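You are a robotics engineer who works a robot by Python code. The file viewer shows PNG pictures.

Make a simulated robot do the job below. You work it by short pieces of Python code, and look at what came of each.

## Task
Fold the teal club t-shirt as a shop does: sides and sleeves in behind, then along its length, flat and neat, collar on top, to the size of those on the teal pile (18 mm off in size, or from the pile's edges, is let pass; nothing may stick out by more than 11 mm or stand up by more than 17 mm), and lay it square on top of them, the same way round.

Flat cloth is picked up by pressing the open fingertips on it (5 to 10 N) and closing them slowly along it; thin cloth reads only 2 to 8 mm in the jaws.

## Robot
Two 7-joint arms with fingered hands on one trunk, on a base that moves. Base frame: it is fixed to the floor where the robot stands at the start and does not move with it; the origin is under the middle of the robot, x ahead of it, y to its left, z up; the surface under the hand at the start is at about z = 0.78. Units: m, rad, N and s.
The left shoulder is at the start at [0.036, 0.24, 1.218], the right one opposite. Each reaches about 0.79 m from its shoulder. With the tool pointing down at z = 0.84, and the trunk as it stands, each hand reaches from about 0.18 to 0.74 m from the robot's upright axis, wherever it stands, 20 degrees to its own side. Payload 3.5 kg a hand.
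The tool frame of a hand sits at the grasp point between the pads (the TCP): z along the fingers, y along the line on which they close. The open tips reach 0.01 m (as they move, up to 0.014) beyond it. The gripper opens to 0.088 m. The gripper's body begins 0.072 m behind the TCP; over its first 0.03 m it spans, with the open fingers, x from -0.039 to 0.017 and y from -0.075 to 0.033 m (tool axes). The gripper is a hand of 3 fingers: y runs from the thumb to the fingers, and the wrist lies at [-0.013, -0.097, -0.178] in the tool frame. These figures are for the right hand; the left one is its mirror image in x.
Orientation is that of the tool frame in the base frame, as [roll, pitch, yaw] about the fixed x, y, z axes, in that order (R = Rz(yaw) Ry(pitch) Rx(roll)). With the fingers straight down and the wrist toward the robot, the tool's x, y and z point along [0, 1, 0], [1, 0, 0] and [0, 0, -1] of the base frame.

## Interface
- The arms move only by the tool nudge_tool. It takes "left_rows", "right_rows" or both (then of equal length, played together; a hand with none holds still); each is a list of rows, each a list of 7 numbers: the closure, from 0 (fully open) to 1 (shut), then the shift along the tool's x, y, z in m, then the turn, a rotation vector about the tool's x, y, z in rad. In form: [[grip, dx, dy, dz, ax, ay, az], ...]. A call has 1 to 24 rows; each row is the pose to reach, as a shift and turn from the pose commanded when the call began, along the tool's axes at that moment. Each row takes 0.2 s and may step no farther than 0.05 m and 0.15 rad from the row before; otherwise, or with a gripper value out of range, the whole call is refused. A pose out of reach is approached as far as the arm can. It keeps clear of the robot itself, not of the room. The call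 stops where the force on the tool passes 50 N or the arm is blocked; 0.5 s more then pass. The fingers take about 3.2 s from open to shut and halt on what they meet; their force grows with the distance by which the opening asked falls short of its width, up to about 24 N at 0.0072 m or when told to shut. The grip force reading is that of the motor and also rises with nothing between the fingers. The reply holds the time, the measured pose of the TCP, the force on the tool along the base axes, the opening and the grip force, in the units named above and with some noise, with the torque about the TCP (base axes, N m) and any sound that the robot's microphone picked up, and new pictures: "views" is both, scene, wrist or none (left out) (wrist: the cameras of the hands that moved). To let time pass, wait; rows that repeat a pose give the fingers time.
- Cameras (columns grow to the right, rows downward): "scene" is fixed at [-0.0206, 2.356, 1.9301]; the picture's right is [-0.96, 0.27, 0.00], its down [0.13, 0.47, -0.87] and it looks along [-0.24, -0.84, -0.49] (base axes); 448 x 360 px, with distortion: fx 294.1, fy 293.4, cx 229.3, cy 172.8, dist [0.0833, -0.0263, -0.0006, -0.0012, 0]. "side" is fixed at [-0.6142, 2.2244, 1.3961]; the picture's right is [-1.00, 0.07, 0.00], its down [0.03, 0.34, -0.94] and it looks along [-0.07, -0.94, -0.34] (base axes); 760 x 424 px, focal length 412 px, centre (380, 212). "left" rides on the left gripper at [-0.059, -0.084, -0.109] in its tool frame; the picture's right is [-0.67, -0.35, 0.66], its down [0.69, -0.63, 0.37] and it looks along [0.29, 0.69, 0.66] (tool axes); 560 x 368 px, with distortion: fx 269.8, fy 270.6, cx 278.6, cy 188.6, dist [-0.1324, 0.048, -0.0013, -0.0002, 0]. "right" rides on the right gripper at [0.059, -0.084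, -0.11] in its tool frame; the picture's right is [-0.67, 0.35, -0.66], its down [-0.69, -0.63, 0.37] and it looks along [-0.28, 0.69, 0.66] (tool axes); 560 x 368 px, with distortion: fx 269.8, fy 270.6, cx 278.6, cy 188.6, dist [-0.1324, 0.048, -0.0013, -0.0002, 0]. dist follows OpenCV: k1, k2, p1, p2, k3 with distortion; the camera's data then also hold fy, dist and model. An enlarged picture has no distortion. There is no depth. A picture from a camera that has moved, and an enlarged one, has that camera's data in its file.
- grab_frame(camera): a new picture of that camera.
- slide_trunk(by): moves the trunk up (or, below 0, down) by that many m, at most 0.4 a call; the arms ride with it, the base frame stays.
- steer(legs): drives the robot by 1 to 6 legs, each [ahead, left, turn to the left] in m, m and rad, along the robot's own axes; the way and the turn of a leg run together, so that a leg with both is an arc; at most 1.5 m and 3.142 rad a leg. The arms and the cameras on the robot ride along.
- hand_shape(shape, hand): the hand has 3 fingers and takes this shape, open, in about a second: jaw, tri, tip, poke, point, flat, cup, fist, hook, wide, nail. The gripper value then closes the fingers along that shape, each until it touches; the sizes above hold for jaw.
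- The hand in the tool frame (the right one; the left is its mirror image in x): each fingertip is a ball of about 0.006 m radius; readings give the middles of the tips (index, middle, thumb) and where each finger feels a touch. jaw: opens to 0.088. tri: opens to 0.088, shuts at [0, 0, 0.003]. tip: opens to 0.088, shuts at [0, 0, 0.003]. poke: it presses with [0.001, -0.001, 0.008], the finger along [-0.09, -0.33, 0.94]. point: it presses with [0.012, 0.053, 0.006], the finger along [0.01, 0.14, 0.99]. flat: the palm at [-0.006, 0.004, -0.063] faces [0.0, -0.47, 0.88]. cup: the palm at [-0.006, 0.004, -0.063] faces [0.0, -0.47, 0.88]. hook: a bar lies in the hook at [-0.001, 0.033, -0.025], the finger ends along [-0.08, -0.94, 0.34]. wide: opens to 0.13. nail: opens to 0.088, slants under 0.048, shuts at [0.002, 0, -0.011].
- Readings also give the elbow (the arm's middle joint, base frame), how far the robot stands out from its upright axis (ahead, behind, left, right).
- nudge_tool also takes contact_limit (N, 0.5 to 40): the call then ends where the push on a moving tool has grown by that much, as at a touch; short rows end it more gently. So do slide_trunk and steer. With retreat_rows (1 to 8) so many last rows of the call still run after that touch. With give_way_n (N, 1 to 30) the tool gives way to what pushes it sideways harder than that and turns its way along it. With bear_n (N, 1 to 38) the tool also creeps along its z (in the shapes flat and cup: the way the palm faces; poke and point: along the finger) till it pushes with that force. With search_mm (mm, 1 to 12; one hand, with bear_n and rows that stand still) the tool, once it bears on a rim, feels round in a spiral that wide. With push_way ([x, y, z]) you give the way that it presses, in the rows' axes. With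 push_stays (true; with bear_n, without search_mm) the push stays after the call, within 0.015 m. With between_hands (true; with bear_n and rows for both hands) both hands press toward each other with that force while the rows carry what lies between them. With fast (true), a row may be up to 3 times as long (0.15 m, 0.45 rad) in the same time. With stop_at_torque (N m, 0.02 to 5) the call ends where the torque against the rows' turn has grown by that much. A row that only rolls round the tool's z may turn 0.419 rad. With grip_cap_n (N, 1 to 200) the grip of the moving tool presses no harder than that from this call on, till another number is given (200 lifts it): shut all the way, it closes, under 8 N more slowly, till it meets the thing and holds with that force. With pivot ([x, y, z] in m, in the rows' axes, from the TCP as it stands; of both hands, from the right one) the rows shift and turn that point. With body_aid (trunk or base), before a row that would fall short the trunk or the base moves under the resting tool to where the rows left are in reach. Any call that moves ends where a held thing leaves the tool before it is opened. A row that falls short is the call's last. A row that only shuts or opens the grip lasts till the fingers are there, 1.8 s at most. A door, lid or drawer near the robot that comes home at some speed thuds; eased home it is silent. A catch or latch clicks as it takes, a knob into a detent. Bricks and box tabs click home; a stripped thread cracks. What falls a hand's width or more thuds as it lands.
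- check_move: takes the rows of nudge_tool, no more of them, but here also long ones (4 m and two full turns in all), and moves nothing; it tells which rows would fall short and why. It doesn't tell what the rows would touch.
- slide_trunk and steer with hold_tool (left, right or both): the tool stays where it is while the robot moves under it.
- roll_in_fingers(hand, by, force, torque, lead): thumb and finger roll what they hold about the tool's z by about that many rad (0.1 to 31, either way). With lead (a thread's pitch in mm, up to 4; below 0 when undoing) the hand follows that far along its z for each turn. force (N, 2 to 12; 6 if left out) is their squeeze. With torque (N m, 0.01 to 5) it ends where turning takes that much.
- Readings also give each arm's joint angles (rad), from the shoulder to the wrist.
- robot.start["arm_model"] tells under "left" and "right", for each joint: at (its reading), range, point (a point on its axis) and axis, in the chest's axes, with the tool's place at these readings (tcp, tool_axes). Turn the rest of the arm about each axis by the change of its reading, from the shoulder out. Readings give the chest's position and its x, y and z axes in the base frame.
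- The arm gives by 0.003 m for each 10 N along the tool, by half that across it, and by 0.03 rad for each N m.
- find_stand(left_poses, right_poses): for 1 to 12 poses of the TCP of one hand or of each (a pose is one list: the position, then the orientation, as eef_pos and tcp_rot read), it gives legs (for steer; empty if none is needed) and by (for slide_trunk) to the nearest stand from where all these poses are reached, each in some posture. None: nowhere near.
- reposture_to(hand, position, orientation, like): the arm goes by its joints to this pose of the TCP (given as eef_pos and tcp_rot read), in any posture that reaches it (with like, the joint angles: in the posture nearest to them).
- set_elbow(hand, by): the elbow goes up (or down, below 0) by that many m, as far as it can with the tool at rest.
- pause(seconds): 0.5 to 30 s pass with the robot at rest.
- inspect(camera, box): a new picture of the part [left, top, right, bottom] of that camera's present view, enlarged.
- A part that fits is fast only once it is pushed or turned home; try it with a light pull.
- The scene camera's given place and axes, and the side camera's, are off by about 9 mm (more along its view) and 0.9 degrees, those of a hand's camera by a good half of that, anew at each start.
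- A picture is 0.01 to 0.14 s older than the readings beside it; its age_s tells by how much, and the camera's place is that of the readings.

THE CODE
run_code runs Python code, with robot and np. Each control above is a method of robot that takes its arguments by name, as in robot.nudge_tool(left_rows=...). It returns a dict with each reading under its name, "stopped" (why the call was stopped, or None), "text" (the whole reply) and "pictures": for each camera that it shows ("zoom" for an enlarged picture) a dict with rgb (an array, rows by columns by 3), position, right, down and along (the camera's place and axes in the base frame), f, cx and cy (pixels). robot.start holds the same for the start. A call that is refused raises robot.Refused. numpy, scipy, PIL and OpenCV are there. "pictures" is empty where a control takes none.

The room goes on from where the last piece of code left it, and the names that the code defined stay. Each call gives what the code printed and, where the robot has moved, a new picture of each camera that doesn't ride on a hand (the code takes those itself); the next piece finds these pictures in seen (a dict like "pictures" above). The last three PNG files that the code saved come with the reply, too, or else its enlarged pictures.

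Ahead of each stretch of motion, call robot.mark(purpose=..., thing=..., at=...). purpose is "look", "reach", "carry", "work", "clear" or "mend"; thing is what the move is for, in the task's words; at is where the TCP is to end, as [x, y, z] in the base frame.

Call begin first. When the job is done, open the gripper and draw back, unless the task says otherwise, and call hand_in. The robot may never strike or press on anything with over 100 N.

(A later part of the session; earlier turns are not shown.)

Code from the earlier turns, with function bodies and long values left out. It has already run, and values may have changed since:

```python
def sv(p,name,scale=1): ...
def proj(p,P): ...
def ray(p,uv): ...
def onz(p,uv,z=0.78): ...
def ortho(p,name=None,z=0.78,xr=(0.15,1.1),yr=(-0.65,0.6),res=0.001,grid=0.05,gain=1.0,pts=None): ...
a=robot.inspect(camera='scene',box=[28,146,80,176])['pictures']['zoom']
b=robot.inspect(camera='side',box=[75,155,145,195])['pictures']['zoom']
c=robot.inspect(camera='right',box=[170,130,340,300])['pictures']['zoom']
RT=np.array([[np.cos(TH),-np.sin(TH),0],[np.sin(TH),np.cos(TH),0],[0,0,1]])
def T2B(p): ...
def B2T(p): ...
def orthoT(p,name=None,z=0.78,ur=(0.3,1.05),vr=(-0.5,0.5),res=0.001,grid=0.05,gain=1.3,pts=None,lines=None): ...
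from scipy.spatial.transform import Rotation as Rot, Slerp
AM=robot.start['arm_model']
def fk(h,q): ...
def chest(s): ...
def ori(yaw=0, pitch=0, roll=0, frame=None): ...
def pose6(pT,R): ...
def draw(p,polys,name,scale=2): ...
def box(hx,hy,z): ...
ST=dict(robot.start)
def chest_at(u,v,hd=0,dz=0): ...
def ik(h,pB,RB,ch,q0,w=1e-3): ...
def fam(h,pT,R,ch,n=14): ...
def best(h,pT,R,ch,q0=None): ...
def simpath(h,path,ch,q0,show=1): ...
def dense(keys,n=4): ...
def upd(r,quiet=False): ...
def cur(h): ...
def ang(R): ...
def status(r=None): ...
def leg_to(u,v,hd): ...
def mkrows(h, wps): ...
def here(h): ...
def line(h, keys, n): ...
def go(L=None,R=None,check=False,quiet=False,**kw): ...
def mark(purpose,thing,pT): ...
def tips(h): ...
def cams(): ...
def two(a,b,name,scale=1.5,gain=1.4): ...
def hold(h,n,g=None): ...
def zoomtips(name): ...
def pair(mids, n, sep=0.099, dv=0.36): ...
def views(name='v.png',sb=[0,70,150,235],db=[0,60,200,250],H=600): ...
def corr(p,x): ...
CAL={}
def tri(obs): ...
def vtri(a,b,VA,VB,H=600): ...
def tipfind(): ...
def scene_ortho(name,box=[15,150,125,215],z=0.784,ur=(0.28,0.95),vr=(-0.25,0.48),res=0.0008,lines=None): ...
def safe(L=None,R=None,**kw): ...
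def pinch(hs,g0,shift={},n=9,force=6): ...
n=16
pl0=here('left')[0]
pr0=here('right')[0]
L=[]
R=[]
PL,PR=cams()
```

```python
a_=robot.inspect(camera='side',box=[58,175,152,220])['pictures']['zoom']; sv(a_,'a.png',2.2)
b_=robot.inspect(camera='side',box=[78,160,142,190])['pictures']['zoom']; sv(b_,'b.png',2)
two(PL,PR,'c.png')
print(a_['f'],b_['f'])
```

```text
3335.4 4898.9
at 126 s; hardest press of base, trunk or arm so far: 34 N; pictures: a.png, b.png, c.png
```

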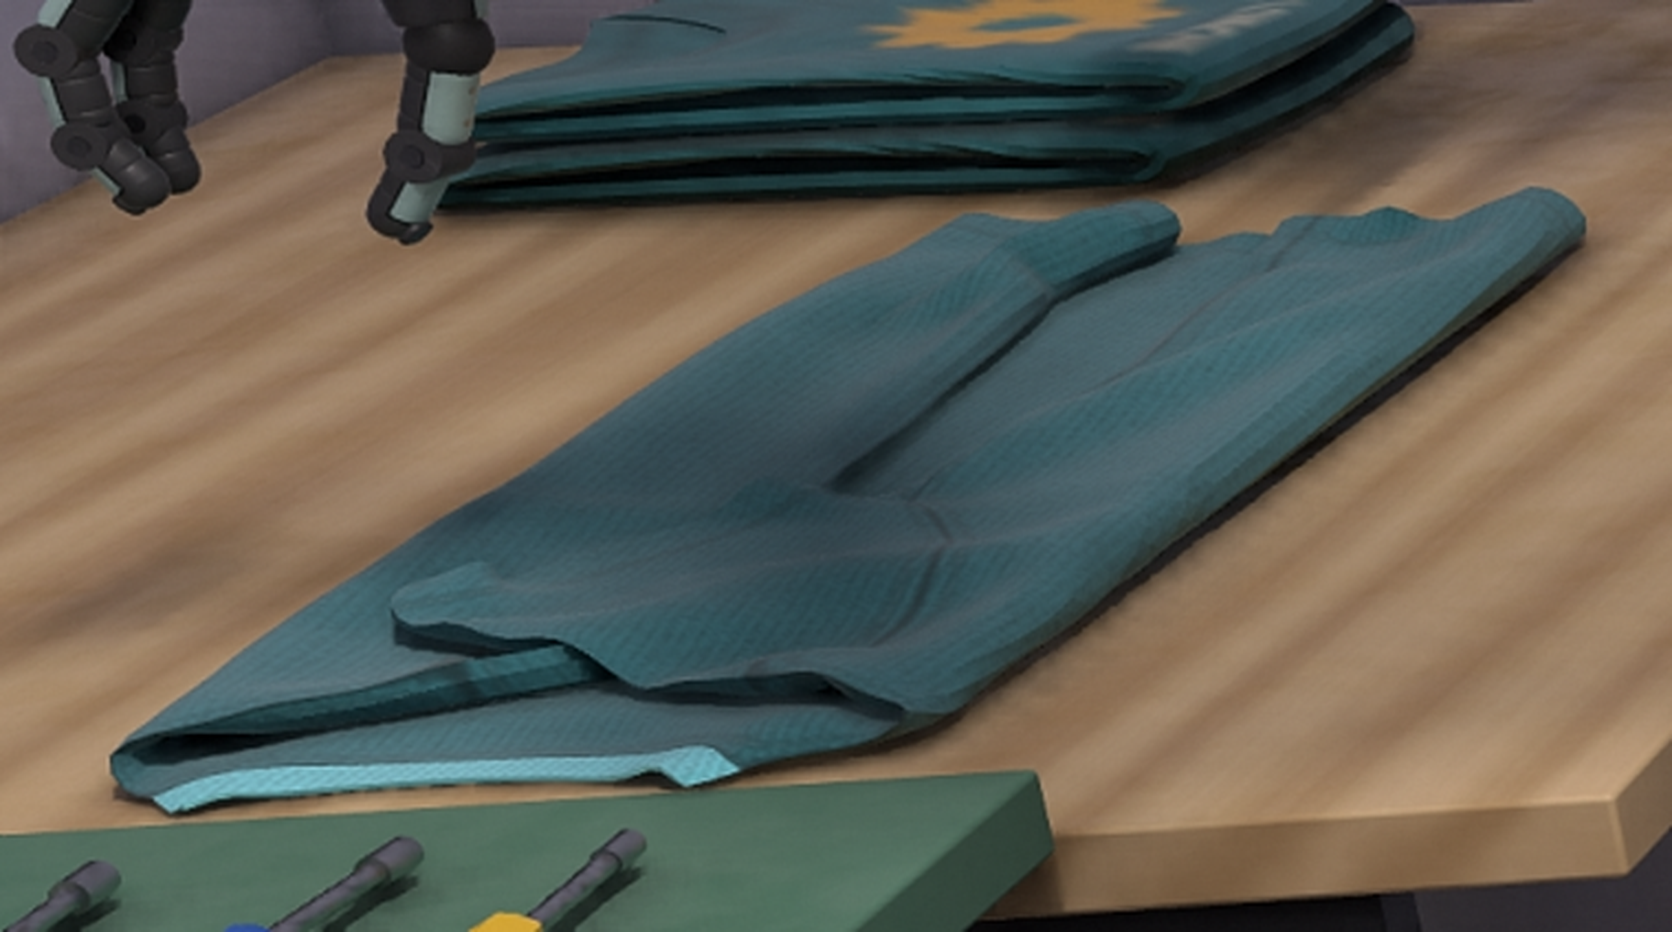

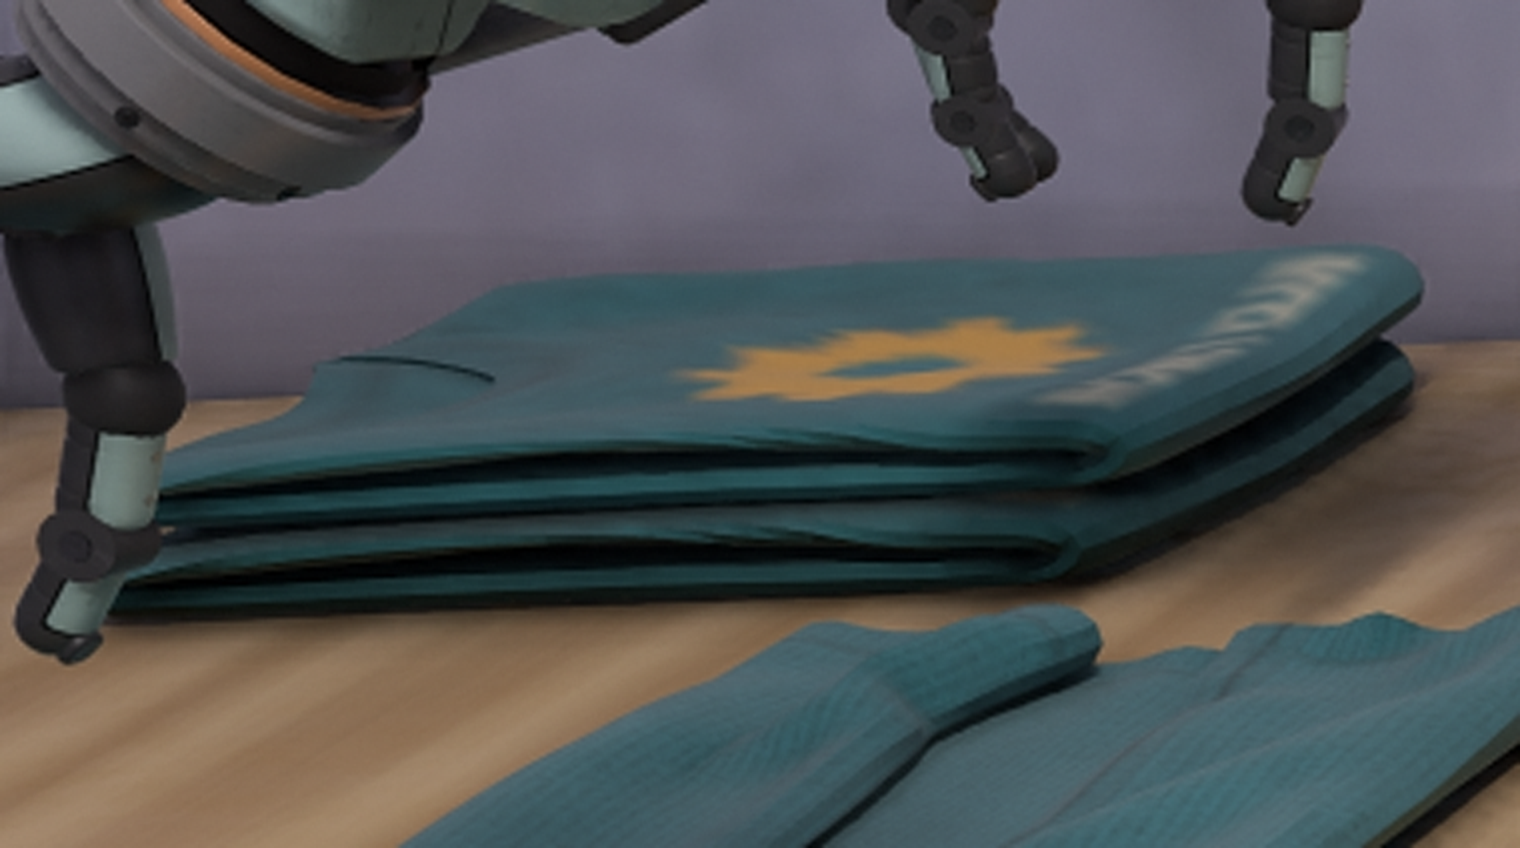

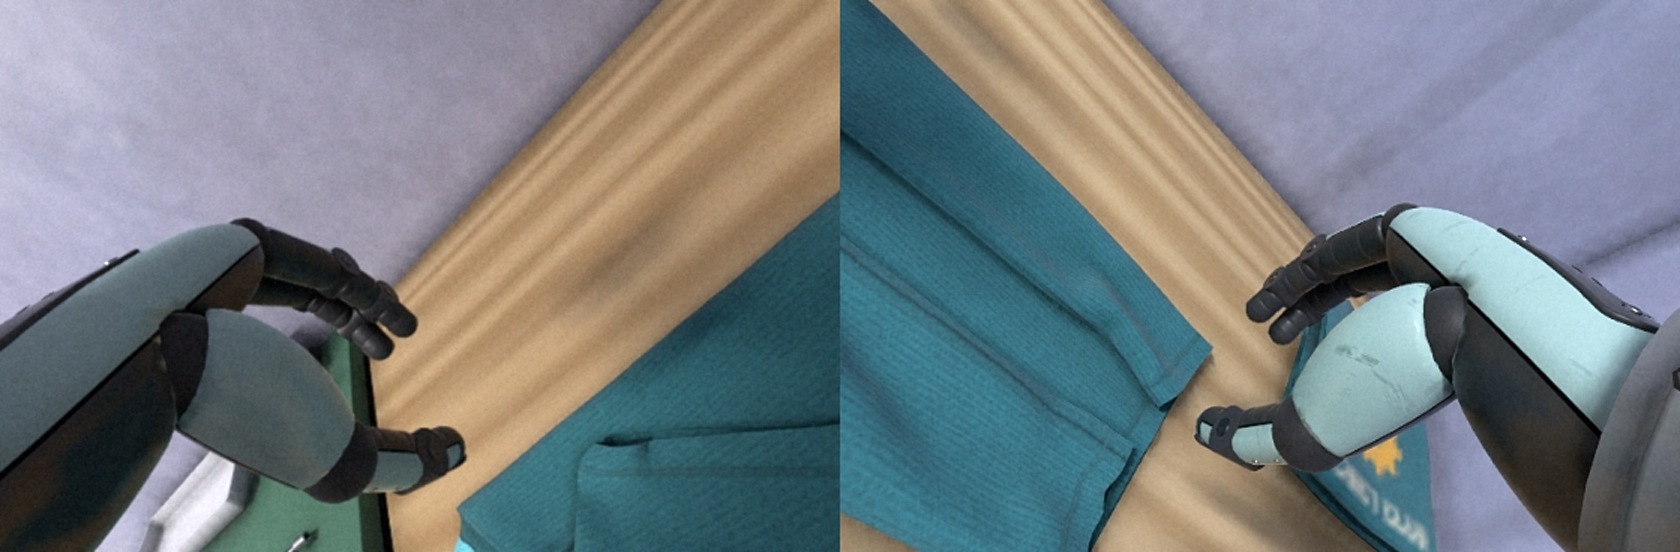

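```python
A_=corr(a,CAL['scene']); B_=corr(b,CAL['side'])
def px(uv,s): return ((uv[0]+.5)/s-.5,(uv[1]+.5)/s-.5)
for nm,pa,pb,pc in [('Ltip',(110,461),(133,347),(603,107)),('gear',(497,346),(663,278),(586,373)),('Lsh',(150,483),(146,350),(530,85)),('foldL',(685,405),(812,338),(358,412))]:
    X=tri([(A_,px(pa,2)),(B_,px(pb,1.5)),(c,px(pc,2))]); 
    print(nm,X.round(4),(proj(A_,T2B(X))*2-pa).round(0),(proj(B_,T2B(X))*1.5-pb).round(0),(proj(c,T2B(X))*2-pc).round(0))
orthoT(c,'a.png',z=0.825,ur=(0.58,0.92),vr=(-0.44,-0.14),res=0.0005,grid=0.02)
orthoT(A_,'b.png',z=0.825,ur=(0.58,0.92),vr=(-0.44,-0.14),res=0.0005,grid=0.02)
```

```text
Ltip [ 0.8799 -0.2392  0.8071] [-2. -1.] [ 1. -1.] [-1.  0.]
gear [ 0.7254 -0.2888  0.8112] [-0. -1.] [-1. -1.] [-1. -0.]
Lsh [ 0.8552 -0.1963  0.8125] [ 4. -2.] [4. 8.] [ 4. -6.]
foldL [ 0.6445 -0.2011  0.806 ] [-2. -2.] [3. 2.] [-1. -2.]
at 126 s; hardest press of base, trunk or arm so far: 34 N; pictures: a.png, b.png
```

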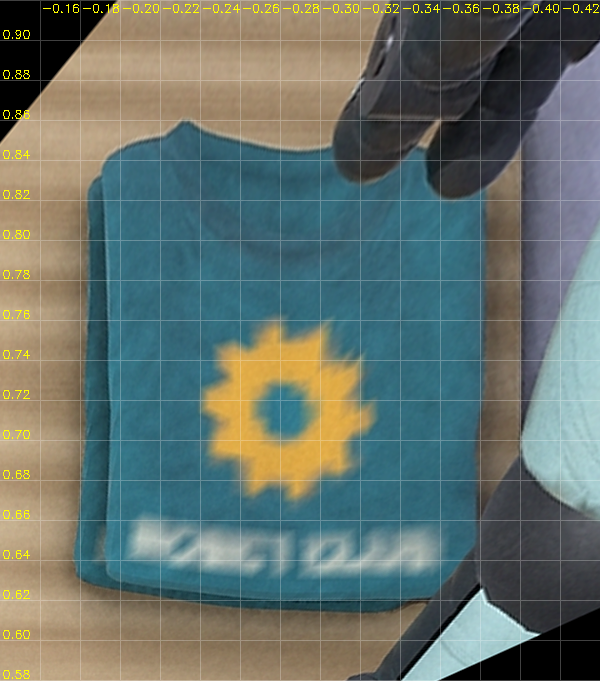

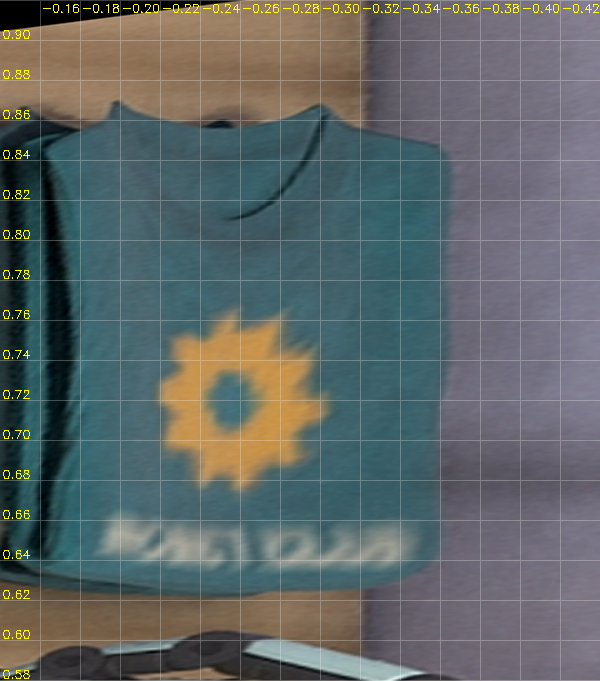

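```python
def chest_at(u,v,hd=0,dz=0):
    fw=np.interp(dz,[-0.137,-0.052,0,0.16],[0.041,0.008,-0.005,-0.005]); tl=np.interp(dz,[-0.137,-0.052,0,0.16],[13.45,7.0,4.1,0])
    Rz=RT@Rot.from_euler('z',hd,degrees=True).as_matrix()
    return T2B([u,v,0])+Rz@np.array([fw,0,1.2194+dz]), Rz@Rot.from_euler('y',tl,degrees=True).as_matrix()
def summ(h,keys,ch,q0,n=5):
    rows=simpath(h,dense(keys,n),ch,q0,0)
    E=np.array([r[2] for r in rows]); Q=np.array([r[0] for r in rows]); e=max(r[1] for r in rows)
    lo,hi=np.array(AM[h]['range']).T
    print('  ',h,'err',round(e,3),'elbow z min',E[:,2].min().round(2),'v',E[:,1].min().round(2),E[:,1].max().round(2),'q4 min',Q[:,3].min().round(2),'limit margin',np.minimum(Q-lo,hi-Q).min(0).round(2))
    return Q[-1]
for (ub,vb,hd,dz,yl,yr) in [(0.13,0.10,0,-0.052,-80,80),(0.14,0.10,0,-0.10,-80,80),(0.14,0.12,0,-0.10,-75,75),(0.13,0.10,-8,-0.10,-80,80)]:
    ch=chest_at(ub,vb,hd,dz); print(ub,vb,hd,dz)
    kl=[([0.66,0.29,0.9],(0,10,0)),([0.69,0.31,0.79],(yl,0,0)),([0.69,0.15,0.79],(yl,0,0)),([0.66,-0.07,0.79],(yl,0,0)),([0.665,0.15,1.0],(yl,0,0)),([0.67,0.38,0.81],(yl,0,0))]
    kr=[([0.57,-0.07,0.9],(0,10,0)),([0.52,0.31,0.79],(yr,0,0)),([0.515,0.15,0.79],(yr,0,0)),([0.53,-0.07,0.79],(yr,0,0)),([0.535,0.15,1.0],(yr,0,0)),([0.54,0.38,0.81],(yr,0,0))]
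    summ('left',kl,ch,ST['left_joint angles']); summ('right',kr,ch,ST['right_joint angles'])
```

```text
0.13 0.1 0 -0.052
   left err 0.001 elbow z min 1.06 v 0.18 0.55 q4 min 0.23 limit margin [1.41 0.2  0.85 0.2  0.43 1.68 1.48]
   right err 0.0 elbow z min 1.02 v -0.37 0.03 q4 min 0.69 limit margin [1.41 0.14 1.18 0.26 1.09 1.25 1.27]
0.14 0.1 0 -0.1
   left err 0.0 elbow z min 1.04 v 0.26 0.57 q4 min 0.93 limit margin [1.28 0.54 1.02 0.4  0.44 1.7  1.47]
   right err 0.0 elbow z min 0.98 v -0.39 0.01 q4 min 1.03 limit margin [1.28 0.28 1.21 0.08 1.   1.04 1.11]
0.14 0.12 0 -0.1
   left err 0.0 elbow z min 1.05 v 0.26 0.59 q4 min 0.88 limit margin [1.24 0.48 1.   0.4  0.54 1.77 1.4 ]
   right err 0.0 elbow z min 0.98 v -0.38 0.0 q4 min 1.18 limit margin [1.27 0.37 1.17 0.06 1.05 1.09 1.14]
0.13 0.1 -8 -0.1
   left err 0.0 elbow z min 1.05 v 0.28 0.57 q4 min 1.13 limit margin [1.31 0.77 1.01 0.32 0.33 1.76 1.4 ]
   right err 0.0 elbow z min 0.98 v -0.38 0.03 q4 min 0.68 limit margin [1.27 0.03 1.25 0.24 0.95 1.14 1.26]
at 126 s; hardest press of base, trunk or arm so far: 34 N; pictures: none, as the robot has not moved
```

```python
for (ub,vb,hd,dz,yl,yr) in [(0.13,0.18,0,-0.052,-80,75),(0.13,0.19,0,-0.10,-80,75),(0.13,0.18,8,-0.10,-80,80),(0.13,0.2,10,-0.052,-80,80)]:
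    ch=chest_at(ub,vb,hd,dz); print(ub,vb,hd,dz)
    kl=[([0.66,0.29,0.9],(0,10,0)),([0.52,0.31,0.79],(yl,0,0)),([0.515,0.15,0.79],(yl,0,0)),([0.53,-0.07,0.79],(yl,0,0)),([0.535,0.15,1.0],(yl,0,0)),([0.54,0.38,0.81],(yl,0,0))]
    kr=[([0.57,-0.07,0.9],(0,10,0)),([0.69,0.31,0.79],(yr,0,0)),([0.69,0.15,0.79],(yr,0,0)),([0.66,-0.07,0.79],(yr,0,0)),([0.665,0.15,1.0],(yr,0,0)),([0.67,0.38,0.81],(yr,0,0))]
    summ('left',kl,ch,ST['left_joint angles']); summ('right',kr,ch,ST['right_joint angles'])
def colclear(ub,hd):
    t=np.radians(abs(hd)); return 0.325-(ub+0.09*np.cos(t)+0.11*np.sin(t)+0.06)
print('pickup')
for (ub,vb,hd,dz) in [(0.12,0.35,-20,-0.052),(0.11,0.42,-35,-0.052),(0.11,0.3,-35,-0.052),(0.13,0.35,-10,-0.10),(0.11,0.35,-30,-0.10),(0.11,0.25,-30,-0.10)]:
    ch=chest_at(ub,vb,hd,dz); print(ub,vb,hd,dz,'col',round(colclear(ub,hd),3))
    kl=[([0.6,0.35,0.9],(-80,0,0)),([0.675,0.175,0.79],(-120,0,0)),([0.675,0.25,1.08],(-110,10,0))]
    kr=[([0.6,0.2,0.9],(0,0,0)),([0.53,0.175,0.79],(-100,0,0)),([0.53,0.25,1.08],(-90,10,0))]
    print(summ('left',kl,ch,ST['left_joint angles']).round(2)); print(summ('right',kr,ch,ST['right_joint angles']).round(2))
```

```text
0.13 0.18 0 -0.052
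   left err 0.0 elbow z min 1.1 v 0.27 0.65 q4 min 0.94 limit margin [1.02 0.28 0.32 0.46 0.77 1.68 1.24]
   right err 0.012 elbow z min 1.02 v -0.29 0.11 q4 min 0.2 limit margin [1.52 0.13 1.33 0.16 0.83 1.48 1.47]
0.13 0.19 0 -0.1
   left err 0.0 elbow z min 1.09 v 0.29 0.67 q4 min 1.13 limit margin [0.94 0.36 0.33 0.32 0.86 1.54 1.2 ]
   right err 0.0 elbow z min 0.99 v -0.3 0.06 q4 min 0.74 limit margin [1.48 0.39 1.42 0.17 0.77 1.44 1.44]
0.13 0.18 8 -0.1
   left err 0.0 elbow z min 1.04 v 0.29 0.67 q4 min 0.96 limit margin [1.14 0.2  0.8  0.45 0.87 1.62 1.32]
   right err 0.0 elbow z min 1.0 v -0.31 0.04 q4 min 0.96 limit margin [1.55 0.6  1.42 0.06 0.66 1.48 1.31]
0.13 0.2 10 -0.052
   left err 0.019 elbow z min 1.07 v 0.27 0.66 q4 min 0.67 limit margin [0.93 0.03 0.13 0.64 1.07 1.72 0.03]
   right err 0.0 elbow z min 1.03 v -0.29 0.06 q4 min 0.84 limit margin [1.71 0.59 1.3  0.17 0.61 1.59 1.34]
pickup
0.12 0.35 -20 -0.052 col 0.023
   left err 0.004 elbow z min 1.04 v 0.4 0.68 q4 min 0.2 limit margin [1.55 0.52 1.54 0.17 0.36 1.3  1.76]
[ 1.41  0.85 -0.86  1.28  2.5  -1.57 -0.43]
   right err 0.158 elbow z min 0.93 v -0.03 0.19 q4 min 1.23 limit margin [1.79 0.03 1.42 0.78 1.49 0.03 0.03]
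[ 0.89 -0.37 -0.41  1.61  0.19 -2.83  2.43]
0.11 0.42 -35 -0.052 col 0.018
   left err 0.0 elbow z min 1.06 v 0.45 0.68 q4 min 0.55 limit margin [1.61 0.84 1.33 0.52 0.37 1.48 1.95]
[ 1.35  1.12 -0.91  1.41  2.49 -1.38 -0.4 ]
   right err 0.061 elbow z min 0.98 v 0.04 0.24 q4 min 0.83 limit margin [0.44 0.03 0.49 0.79 0.13 0.03 0.03]
[ 2.53 -0.06 -2.03  1.15  2.73 -1.97  2.94]
0.11 0.3 -35 -0.052 col 0.018
   left err 0.0 elbow z min 1.06 v 0.48 0.65 q4 min 1.15 limit margin [1.79 0.95 1.47 0.45 0.15 1.49 2.01]
[ 1.18  1.48 -0.87  1.62  2.71 -1.38 -0.59]
   right err 0.034 elbow z min 1.01 v 0.01 0.19 q4 min 0.76 limit margin [0.42 0.03 0.34 0.72 0.03 0.51 0.03]
[ 2.55 -0.33 -1.91  0.79  2.83 -2.15  2.97]
0.13 0.35 -10 -0.1 col 0.027
   left err 0.003 elbow z min 1.01 v 0.41 0.68 q4 min 0.21 limit margin [1.32 0.38 1.58 0.17 0.34 1.15 1.87]
[ 1.64  0.62 -0.82  1.14  2.52 -1.71 -0.34]
   right err 0.053 elbow z min 1.07 v -0.06 0.24 q4 min 1.61 limit margin [0.08 0.42 0.03 0.42 0.03 0.72 0.03]
[ 2.89  0.29 -2.32  1.76  2.83 -1.64  2.97]
0.11 0.35 -30 -0.1 col 0.022
   left err 0.0 elbow z min 1.02 v 0.49 0.68 q4 min 1.11 limit margin [1.51 1.1  1.52 0.43 0.23 1.36 2.19]
[ 1.45  1.25 -0.86  1.51  2.63 -1.5  -0.35]
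   right err 0.101 elbow z min 0.9 v -0.02 0.2 q4 min 1.11 limit margin [0.24 0.03 0.38 0.89 0.03 0.03 0.03]
[ 2.73 -0.   -2.    1.22  2.83 -1.99  2.97]
0.11 0.25 -30 -0.1 col 0.022
   left err 0.0 elbow z min 1.06 v 0.48 0.63 q4 min 1.39 limit margin [1.6  0.77 1.36 0.37 0.03 1.29 2.04]
[ 1.28  1.52 -0.77  1.62  2.83 -1.57 -0.49]
   right err 0.122 elbow z min 0.9 v -0.03 0.14 q4 min 0.88 limit margin [0.28 0.03 0.41 0.85 0.03 0.17 0.03]
[ 2.69 -0.22 -1.86  0.88  2.83 -2.13  2.97]
at 126 s; hardest press of base, trunk or arm so far: 34 N; pictures: none, as the robot has not moved
```

```python
for (ub,vb,hd,dz) in [(0.11,0.30,-35,-0.052),(0.11,0.42,-40,0.0),(0.12,0.45,-20,0.0)]:
    ch=chest_at(ub,vb,hd,dz)
    for yw in(-70,-90):
        print((ub,vb,hd,dz),yw); fam('right',[0.535,0.175,0.79],ori(yw),ch,n=12)
```

```text
(0.11, 0.3, -35, -0.052) -70
   [ 0.91 -0.37 -0.92  0.99  2.13  2.25 -2.21] elb [0.25 0.11 0.97] wr [0.49 0.26 0.97]
   [ 0.91 -0.37 -0.92  0.99  0.61 -2.25  2.55] elb [0.25 0.11 0.97] wr [0.49 0.26 0.97]
   [ 0.91 -0.37 -0.92  0.99  0.61 -2.25  2.55] elb [0.25 0.11 0.97] wr [0.49 0.26 0.97]
   [ 0.91 -0.37 -0.92  0.99  0.61 -2.25  2.55] elb [0.25 0.11 0.97] wr [0.49 0.26 0.97]
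   [ 0.91 -0.37 -0.92  0.99  2.13  2.25 -2.21] elb [0.25 0.11 0.97] wr [0.49 0.26 0.97]
   [ 0.91 -0.37 -0.92  0.99  0.61 -2.25  2.55] elb [0.25 0.11 0.97] wr [0.49 0.26 0.97]
   [ 0.91 -0.37 -0.92  0.99  0.61 -2.25  2.55] elb [0.25 0.11 0.97] wr [0.49 0.26 0.97]
   [ 1.04 -0.3  -1.09  0.99  2.4   2.27 -2.08] elb [0.27 0.08 0.99] wr [0.49 0.26 0.97]
   [ 1.93 -0.37 -2.22  0.99 -1.86  1.38 -1.14] elb [0.33 0.12 1.16] wr [0.49 0.26 0.97]
   [ 1.93 -0.37 -2.22  0.99 -1.86  1.38 -1.14] elb [0.33 0.12 1.16] wr [0.49 0.26 0.97]
   [ 1.93 -0.37 -2.22  0.99 -1.86  1.38 -1.14] elb [0.33 0.12 1.16] wr [0.49 0.26 0.97]
(0.11, 0.3, -35, -0.052) -90
   [ 1.48 -0.37 -1.61  0.67 -2.83  2.06 -1.45] elb [0.31 0.11 1.07] wr [0.52 0.27 0.97]
(0.11, 0.42, -40, 0.0) -70
   [ 0.77 -0.37 -0.57  0.81  2.13  1.7  -2.19] elb [0.21 0.22 1.01] wr [0.49 0.26 0.97]
   [ 0.77 -0.37 -0.57  0.81  2.13  1.7  -2.19] elb [0.21 0.22 1.01] wr [0.49 0.26 0.97]
   [ 0.78 -0.37 -0.57  0.81  0.02 -1.7   1.99] elb [0.21 0.22 1.01] wr [0.49 0.26 0.97]
   [ 0.78 -0.37 -0.57  0.81  0.02 -1.7   1.99] elb [0.21 0.22 1.01] wr [0.49 0.26 0.97]
   [ 0.78 -0.37 -0.57  0.81  0.02 -1.7   1.99] elb [0.21 0.22 1.01] wr [0.49 0.26 0.97]
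   [ 0.92 -0.24 -0.94  0.81  0.48 -1.78  2.21] elb [0.22 0.18 1.03] wr [0.49 0.26 0.97]
   [ 0.97 -0.2  -1.04  0.82  0.6  -1.78  2.27] elb [0.23 0.17 1.04] wr [0.49 0.26 0.97]
   [ 1.65 -0.29 -2.36  0.81 -1.92  1.17 -1.26] elb [0.29 0.19 1.16] wr [0.49 0.26 0.97]
(0.11, 0.42, -40, 0.0) -90
(0.12, 0.45, -20, 0.0) -70
   [ 0.48 -0.01 -0.48  1.4   0.22 -2.03  2.09] elb [0.21 0.19 0.95] wr [0.49 0.26 0.97]
   [ 0.38 -0.28 -0.15  1.39 -0.26 -1.78  1.72] elb [0.2  0.27 0.95] wr [0.49 0.26 0.97]
   [ 0.37 -0.37 -0.05  1.39 -0.4  -1.68  1.61] elb [0.2  0.29 0.96] wr [0.49 0.26 0.97]
   [ 0.37 -0.37 -0.05  1.39 -0.4  -1.68  1.61] elb [0.2  0.29 0.96] wr [0.49 0.26 0.97]
   [ 0.37 -0.37 -0.05  1.39 -0.4  -1.68  1.62] elb [0.2  0.29 0.96] wr [0.49 0.26 0.97]
   [ 0.37 -0.37 -0.05  1.39 -0.4  -1.68  1.62] elb [0.2  0.29 0.96] wr [0.49 0.26 0.97]
   [ 0.37 -0.37 -0.05  1.39 -0.4  -1.68  1.61] elb [0.2  0.29 0.96] wr [0.49 0.26 0.97]
   [ 0.93  0.41 -1.25  1.42  2.83  2.07 -1.76] elb [0.29 0.07 1.04] wr [0.49 0.26 0.97]
   [ 1.52  0.34 -2.11  1.41 -2.48  1.45 -0.99] elb [0.37 0.11 1.18] wr [0.49 0.26 0.97]
(0.12, 0.45, -20, 0.0) -90
   [ 0.51 -0.33 -0.06  1.21 -0.24 -1.99  2.15] elb [0.23 0.27 0.97] wr [0.52 0.27 0.97]
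   [ 0.51 -0.34 -0.05  1.21 -0.26 -1.98  2.14] elb [0.23 0.27 0.97] wr [0.52 0.27 0.97]
   [ 0.51 -0.37 -0.01  1.21 -0.32 -1.95  2.1 ] elb [0.24 0.28 0.97] wr [0.52 0.27 0.97]
   [ 0.51 -0.37 -0.01  1.21 -0.32 -1.95  2.1 ] elb [0.24 0.28 0.97] wr [0.52 0.27 0.97]
   [ 0.51 -0.37 -0.01  1.21 -0.32 -1.95  2.1 ] elb [0.24 0.28 0.97] wr [0.52 0.27 0.97]
   [ 0.51 -0.37 -0.01  1.21 -0.32 -1.95  2.1 ] elb [0.24 0.28 0.97] wr [0.52 0.27 0.97]
   [ 0.97  0.31 -1.22  1.24  2.83  2.26 -1.64] elb [0.3  0.1  1.05] wr [0.52 0.27 0.97]
   [ 1.25  0.35 -1.66  1.24 -2.83  1.94 -1.22] elb [0.34 0.1  1.11] wr [0.52 0.27 0.97]
   [ 1.25  0.35 -1.66  1.24 -2.83  1.94 -1.22] elb [0.34 0.1  1.11] wr [0.52 0.27 0.97]
   [ 1.65  0.15 -2.35  1.23 -1.93  1.32 -0.81] elb [0.39 0.17 1.2 ] wr [0.52 0.27 0.97]
at 126 s; hardest press of base, trunk or arm so far: 34 N; pictures: none, as the robot has not moved
```

```python
qR0=np.array([0.45,-0.2,-0.25,1.4,-0.1,-1.9,1.85]); qL0=np.array([1.4,0.9,-1.0,1.4,1.8,-1.5,0.3])
def wall_clear(ub,vb,hd):
    t=np.radians(abs(hd)); base=vb-(0.14*np.sin(t)+0.13*np.cos(t)+0.08); sh=vb-0.32*np.cos(t)-0.05*np.sin(t)
    return round(base+0.436,3),round(sh+0.436,3)
print('pickup')
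for (ub,vb,hd,dz,yr,yl) in [(0.115,0.42,-20,-0.052,-75,-105),(0.115,0.45,-22,-0.052,-80,-105),(0.12,0.40,-15,-0.10,-75,-105),(0.115,0.38,-22,-0.052,-70,-100)]:
    ch=chest_at(ub,vb,hd,dz); print(ub,vb,hd,dz,yr,yl,'col',round(colclear(ub,hd),3))
    kl=[([0.67,0.2,0.9],(yl,0,0)),([0.67,0.175,0.79],(yl,0,0)),([0.67,0.24,0.95],(yl,5,0)),([0.64,0.30,1.07],(yl+30,20,0))]
    kr=[([0.53,0.2,0.9],(yr,0,0)),([0.53,0.175,0.79],(yr,0,0)),([0.535,0.24,0.95],(yr+5,5,0)),([0.53,0.23,1.07],(yr+35,20,0))]
    print(summ('left',kl,ch,qL0).round(2)); print(summ('right',kr,ch,qR0).round(2))
print('pile')
for (ub,vb,hd,dz) in [(0.115,0.0,-22,-0.052),(0.115,-0.04,-22,-0.052),(0.115,0.0,-22,-0.10),(0.11,0.04,-30,-0.10),(0.11,0.0,-30,-0.052)]:
    ch=chest_at(ub,vb,hd,dz); print(ub,vb,hd,dz,'col',round(colclear(ub,hd),3),'wall',wall_clear(ub,vb,hd))
    kl=[([0.75,-0.223,1.09],(-25,40,0)),([0.89,-0.223,1.05],(-25,50,0)),([0.77,-0.223,0.93],(-25,40,0)),([0.655,-0.223,0.84],(-25,25,0))]
    kr=[([0.75,-0.363,1.09],(-5,40,0)),([0.89,-0.363,1.05],(-8,50,-5)),([0.77,-0.363,0.93],(-8,40,-5)),([0.655,-0.363,0.84],(-8,25,-5))]
    print(summ('left',kl,ch,qL0).round(2)); print(summ('right',kr,ch,qR0).round(2))
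```

```text
pickup
0.115 0.42 -20 -0.052 -75 -105 col 0.028
   left err 0.016 elbow z min 1.07 v 0.44 0.72 q4 min 0.19 limit margin [1.56 0.42 1.56 0.16 0.69 1.5  1.96]
[ 1.26  1.04 -0.89  1.87  1.64 -0.9   0.38]
   right err 0.014 elbow z min 0.9 v 0.21 0.26 q4 min 1.53 limit margin [1.64 0.03 2.09 0.44 2.43 0.03 0.72]
[ 0.83 -0.26 -0.47  2.07  0.43 -2.83  1.74]
0.115 0.45 -22 -0.052 -80 -105 col 0.025
   left err 0.024 elbow z min 1.07 v 0.46 0.73 q4 min 0.19 limit margin [1.53 0.42 1.41 0.16 0.6  1.52 1.98]
[ 1.44  1.09 -1.13  1.85  1.6  -0.73  0.45]
   right err 0.012 elbow z min 0.9 v 0.24 0.28 q4 min 1.48 limit margin [1.68 0.03 2.13 0.47 2.43 0.03 0.71]
[ 0.86 -0.24 -0.44  2.04  0.43 -2.83  1.77]
0.12 0.4 -15 -0.1 -75 -105 col 0.03
   left err 0.0 elbow z min 1.02 v 0.47 0.7 q4 min 0.56 limit margin [1.55 0.51 1.7  0.52 0.75 1.35 2.26]
[ 1.31  0.93 -0.65  1.89  1.74 -1.2   0.45]
   right err 0.053 elbow z min 0.84 v 0.2 0.25 q4 min 1.8 limit margin [1.64 0.03 2.14 0.34 2.58 0.03 0.72]
[ 0.93 -0.37 -0.4   2.17  0.19 -2.83  1.54]
0.115 0.38 -22 -0.052 -70 -100 col 0.025
   left err 0.0 elbow z min 1.03 v 0.48 0.71 q4 min 0.7 limit margin [1.77 0.68 1.68 0.5  0.84 1.51 2.29]
[ 1.02  1.11 -0.61  2.01  1.58 -1.06  0.51]
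   right err 0.022 elbow z min 0.9 v 0.17 0.22 q4 min 1.49 limit margin [1.68 0.03 2.   0.5  2.37 0.03 0.62]
[ 0.86 -0.31 -0.56  2.02  0.49 -2.83  1.8 ]
pile
0.115 0.0 -22 -0.052 col 0.025 wall (np.float64(0.183), np.float64(0.121))
   left err 0.0 elbow z min 0.96 v 0.1 0.14 q4 min 0.83 limit margin [1.61 0.68 1.62 0.8  2.52 1.49 1.35]
[ 0.86  0.28 -0.95  1.48  0.16 -1.37  1.62]
   right err 0.118 elbow z min 1.05 v -0.4 -0.27 q4 min 0.06 limit margin [1.43 0.48 1.23 0.03 1.54 2.07 0.51]
[ 1.27  0.1  -0.77  0.06  1.08 -0.15 -0.11]
0.115 -0.04 -22 -0.052 col 0.025 wall (np.float64(0.143), np.float64(0.081))
   left err 0.0 elbow z min 0.94 v 0.1 0.14 q4 min 1.03 limit margin [1.72 0.76 1.69 0.88 2.5  1.49 1.45]
[ 0.74  0.36 -0.87  1.63  0.14 -1.37  1.54]
   right err 0.124 elbow z min 1.05 v -0.42 -0.29 q4 min 0.06 limit margin [1.41 0.38 1.6  0.03 1.9  1.99 0.92]
[ 1.28 -0.02 -0.2   0.06 -0.25 -0.2   0.67]
0.115 0.0 -22 -0.1 col 0.025 wall (np.float64(0.183), np.float64(0.121))
   left err 0.0 elbow z min 0.91 v 0.12 0.15 q4 min 1.06 limit margin [1.54 0.74 1.67 0.84 2.38 1.28 1.38]
[ 0.94  0.33 -0.9   1.68  0.29 -1.58  1.63]
   right err 0.004 elbow z min 0.9 v -0.42 -0.29 q4 min 0.21 limit margin [1.31 0.54 2.06 0.17 2.3  1.73 1.9 ]
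[ 0.73  0.5  -0.51  1.68  0.4  -1.13  0.9 ]
0.11 0.04 -30 -0.1 col 0.022 wall (np.float64(0.213), np.float64(0.174))
   left err 0.0 elbow z min 0.92 v 0.13 0.15 q4 min 1.11 limit margin [1.58 0.8  1.69 0.85 2.37 1.22 1.29]
[ 0.93  0.4  -0.87  1.67  0.32 -1.64  1.71]
   right err 0.109 elbow z min 1.02 v -0.35 -0.26 q4 min 0.06 limit margin [1.25 0.45 0.03 0.03 2.15 2.09 0.49]
[ 1.52  0.08 -2.54  0.06 -0.01  0.29  2.51]
0.11 0.0 -30 -0.052 col 0.022 wall (np.float64(0.173), np.float64(0.134))
   left err 0.0 elbow z min 0.95 v 0.12 0.15 q4 min 1.09 limit margin [1.76 0.82 1.71 0.89 2.49 1.41 1.35]
[ 0.75  0.42 -0.86  1.62  0.17 -1.45  1.65]
   right err 0.083 elbow z min 1.05 v -0.37 -0.27 q4 min 0.06 limit margin [1.35 0.36 0.79 0.03 1.49 2.25 0.54]
[ 1.34 -0.02 -1.32  0.06  1.38 -0.13  0.1 ]
at 126 s; hardest press of base, trunk or arm so far: 34 N; pictures: none, as the robot has not moved
```

```python
mark('reach','teal club t-shirt (side folds)',[0.518,0.31,0.792])
r=upd(robot.steer(legs=[leg_to(0.128,0.19,3)],hold_tool='left')); assert not r['stopped']
r=upd(robot.slide_trunk(by=-0.048)); assert not r['stopped']
print(r['chest position'],r['chest axes'],r['stands out'])
```

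```text
t 129.2 stopped: None
  l [0.6644 0.2882 0.9127] [ 0.3 15.1  0.2] F [-0.6  0.2 -1.1] gap 0.0381 gf 0.1 elb [0.44 0.57 1.13] q [ 1.37  0.77 -1.43  1.92  0.87 -1.57  2.09]
  r [ 0.6977 -0.0159  0.9055] [ 3.2 10.1  0.3] F [2.8 1.2 1.1] gap 0.039 gf 0.0 elb [ 0.4  -0.26  1.1 ] q [ 0.94  1.14 -0.98  1.94  0.9  -1.26  1.55]
  base [0.125 0.191] 3.7 trunk [-0.242, 0.212]
t 130.4 stopped: None
  l [0.6636 0.2884 0.8654] [ 0.3 14.8  0.1] F [-0.5 -2.1 -0.1] gap 0.0382 gf 0.0 elb [0.39 0.53 0.91] q [ 0.84  0.47 -0.71  1.98  0.67 -1.87  1.56]
  r [ 0.6972 -0.0164  0.859 ] [ 3.3 10.1  0.3] F [2.2 0.8 1. ] gap 0.039 gf 0.0 elb [ 0.39 -0.26  0.98] q [ 0.73  1.01 -0.6   2.01  0.92 -1.46  1.4 ]
  base [0.124 0.191] 3.7 trunk [-0.194, 0.26]
[0.1287, 0.2098, 1.1162] [[0.9675, 0.1774, -0.1802], [-0.1802, 0.9836, 0.0008], [0.1774, 0.0317, 0.9836]] [0.61, 0.25, 0.39, 0.54]
at 130 s; hardest press of base, trunk or arm so far: 34 N; pictures: scene, side
```

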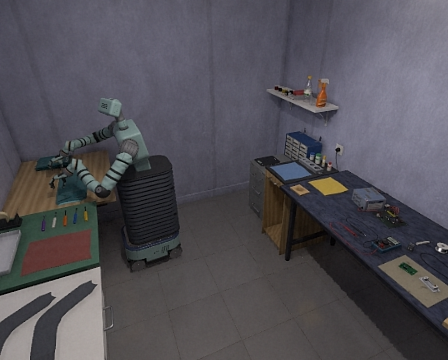

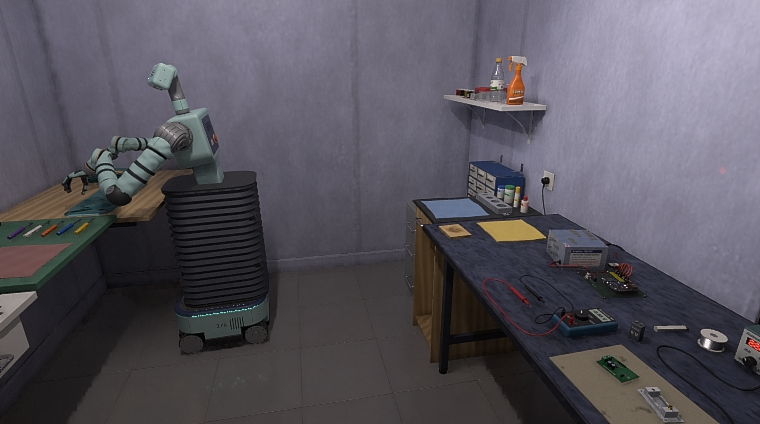

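```python
def predict(h,wps,show=False):
    ch=chest(ST); rows=simpath(h,[(np.array(p),ori(*a)) for g,p,a in wps],ch,ST[h+'_joint angles'],0)
    E=np.array([r[2] for r in rows]); e=max(r[1] for r in rows)
    print('  pred',h,'err',round(e,3),'elbow zmin',E[:,2].min().round(2),'v',E[:,1].min().round(2),E[:,1].max().round(2),'end',E[-1].round(2),rows[-1][0].round(2))
    return E
L=line('left',[(0.3,[0.57,0.31,0.86],(-45,6,0)),(0.0,[0.520,0.315,0.835],(-82,0,0)),(0.0,[0.518,0.315,0.82],(-86,0,0))],14)
R=line('right',[(0.3,[0.695,0.17,0.865],(45,6,0)),(0.0,[0.688,0.305,0.838],(80,0,0)),(0.0,[0.686,0.315,0.82],(84,0,0))],14)
predict('left',L); predict('right',R); go(L,R,check=True);
```

```text
pred left err 0.0 elbow zmin 0.91 v 0.55 0.65 end [0.35 0.64 0.96] [ 0.78  0.9  -0.74  2.05  1.78 -1.38 -0.14]
  pred right err 0.0 elbow zmin 0.98 v -0.25 0.0 end [0.5 0.  1. ] [ 1.3   0.21 -0.85  0.98  1.66 -1.29 -0.26]
every row is in reach
left fingertips at the last pose, as now bent (base frame): [[0.477, 0.349, 0.814], [0.491, 0.352, 0.815], [0.472, 0.401, 0.815]]
right fingertips at the last pose, as now bent (base frame): [[0.639, 0.423, 0.813], [0.653, 0.423, 0.814], [0.645, 0.37, 0.815]]
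at 130 s; hardest press of base, trunk or arm so far: 34 N; pictures: scene, side
```

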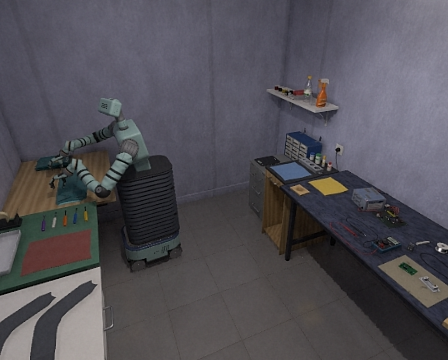

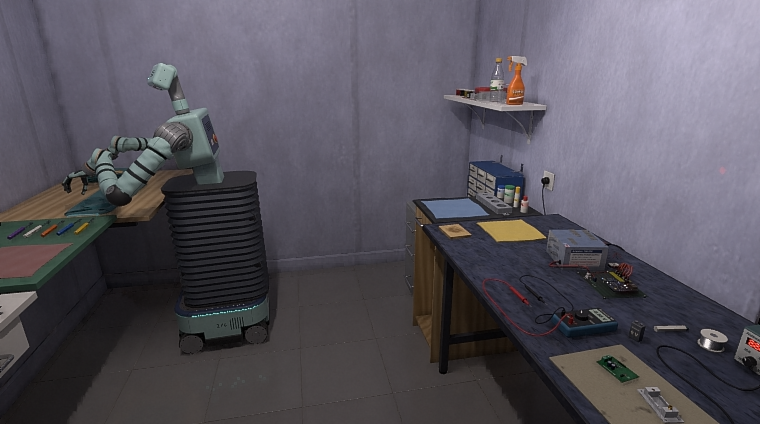

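```python
L=line('left',[(0.3,[0.57,0.31,0.86],(-45,6,0)),(0.0,[0.522,0.315,0.835],(-86,0,0)),(0.0,[0.520,0.315,0.815],(-91,0,0))],14)
R=line('right',[(0.3,[0.695,0.17,0.865],(45,6,0)),(0.0,[0.688,0.305,0.838],(82,0,0)),(0.0,[0.686,0.315,0.815],(87,0,0))],14)
for z in(0.803,0.796):
    L.append((0,[0.520,0.315,z],(-91,0,0))); R.append((0,[0.686,0.315,z],(87,0,0)))
r=safe(L,R)
mark('work','teal club t-shirt (press the side folds)',[0.520,0.315,0.792])
r=upd(robot.nudge_tool(left_rows=hold('left',4),right_rows=hold('right',4),bear_n=7))
a_=robot.inspect(camera='side',box=[58,175,152,220])['pictures']['zoom']; sv(a_,'a.png',2.2)
PL,PR=cams(); two(PL,PR,'c.png')
```

```text
t 134.8 stopped: None
  l [0.5216 0.3159 0.795 ] [-91.    0.3   0.5] F [-0.7  0.2  3.4] gap 0.0854 gf 0.0 elb [0.36 0.64 0.96] q [ 0.8   0.9  -0.81  1.99  1.8  -1.32 -0.29]
  r [0.6883 0.3157 0.7932] [86.7 -0.1  0.3] F [0.8 1.  0.4] gap 0.0813 gf 0.0 elb [0.49 0.01 0.99] q [ 1.29  0.19 -0.87  0.9   1.7  -1.25 -0.39]
  base [0.124 0.191] 3.7 trunk [-0.194, 0.26]
t 136.1 stopped: None
  l [0.5212 0.3158 0.7942] [-90.9   0.5   0.6] F [ 0.1 -1.   6.6] gap 0.085 gf 0.1 elb [0.35 0.64 0.96] q [ 0.79  0.9  -0.81  1.99  1.8  -1.32 -0.3 ]
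  r [0.6883 0.3158 0.7905] [86.7 -0.3  0.2] F [0.9 1.8 6.4] gap 0.0771 gf 0.1 elb [0.49 0.01 0.99] q [ 1.29  0.18 -0.87  0.89  1.7  -1.25 -0.4 ]
  base [0.124 0.191] 3.7 trunk [-0.194, 0.26]
at 137 s; hardest press of base, trunk or arm so far: 34 N; pictures: scene, side, a.png, c.png
```

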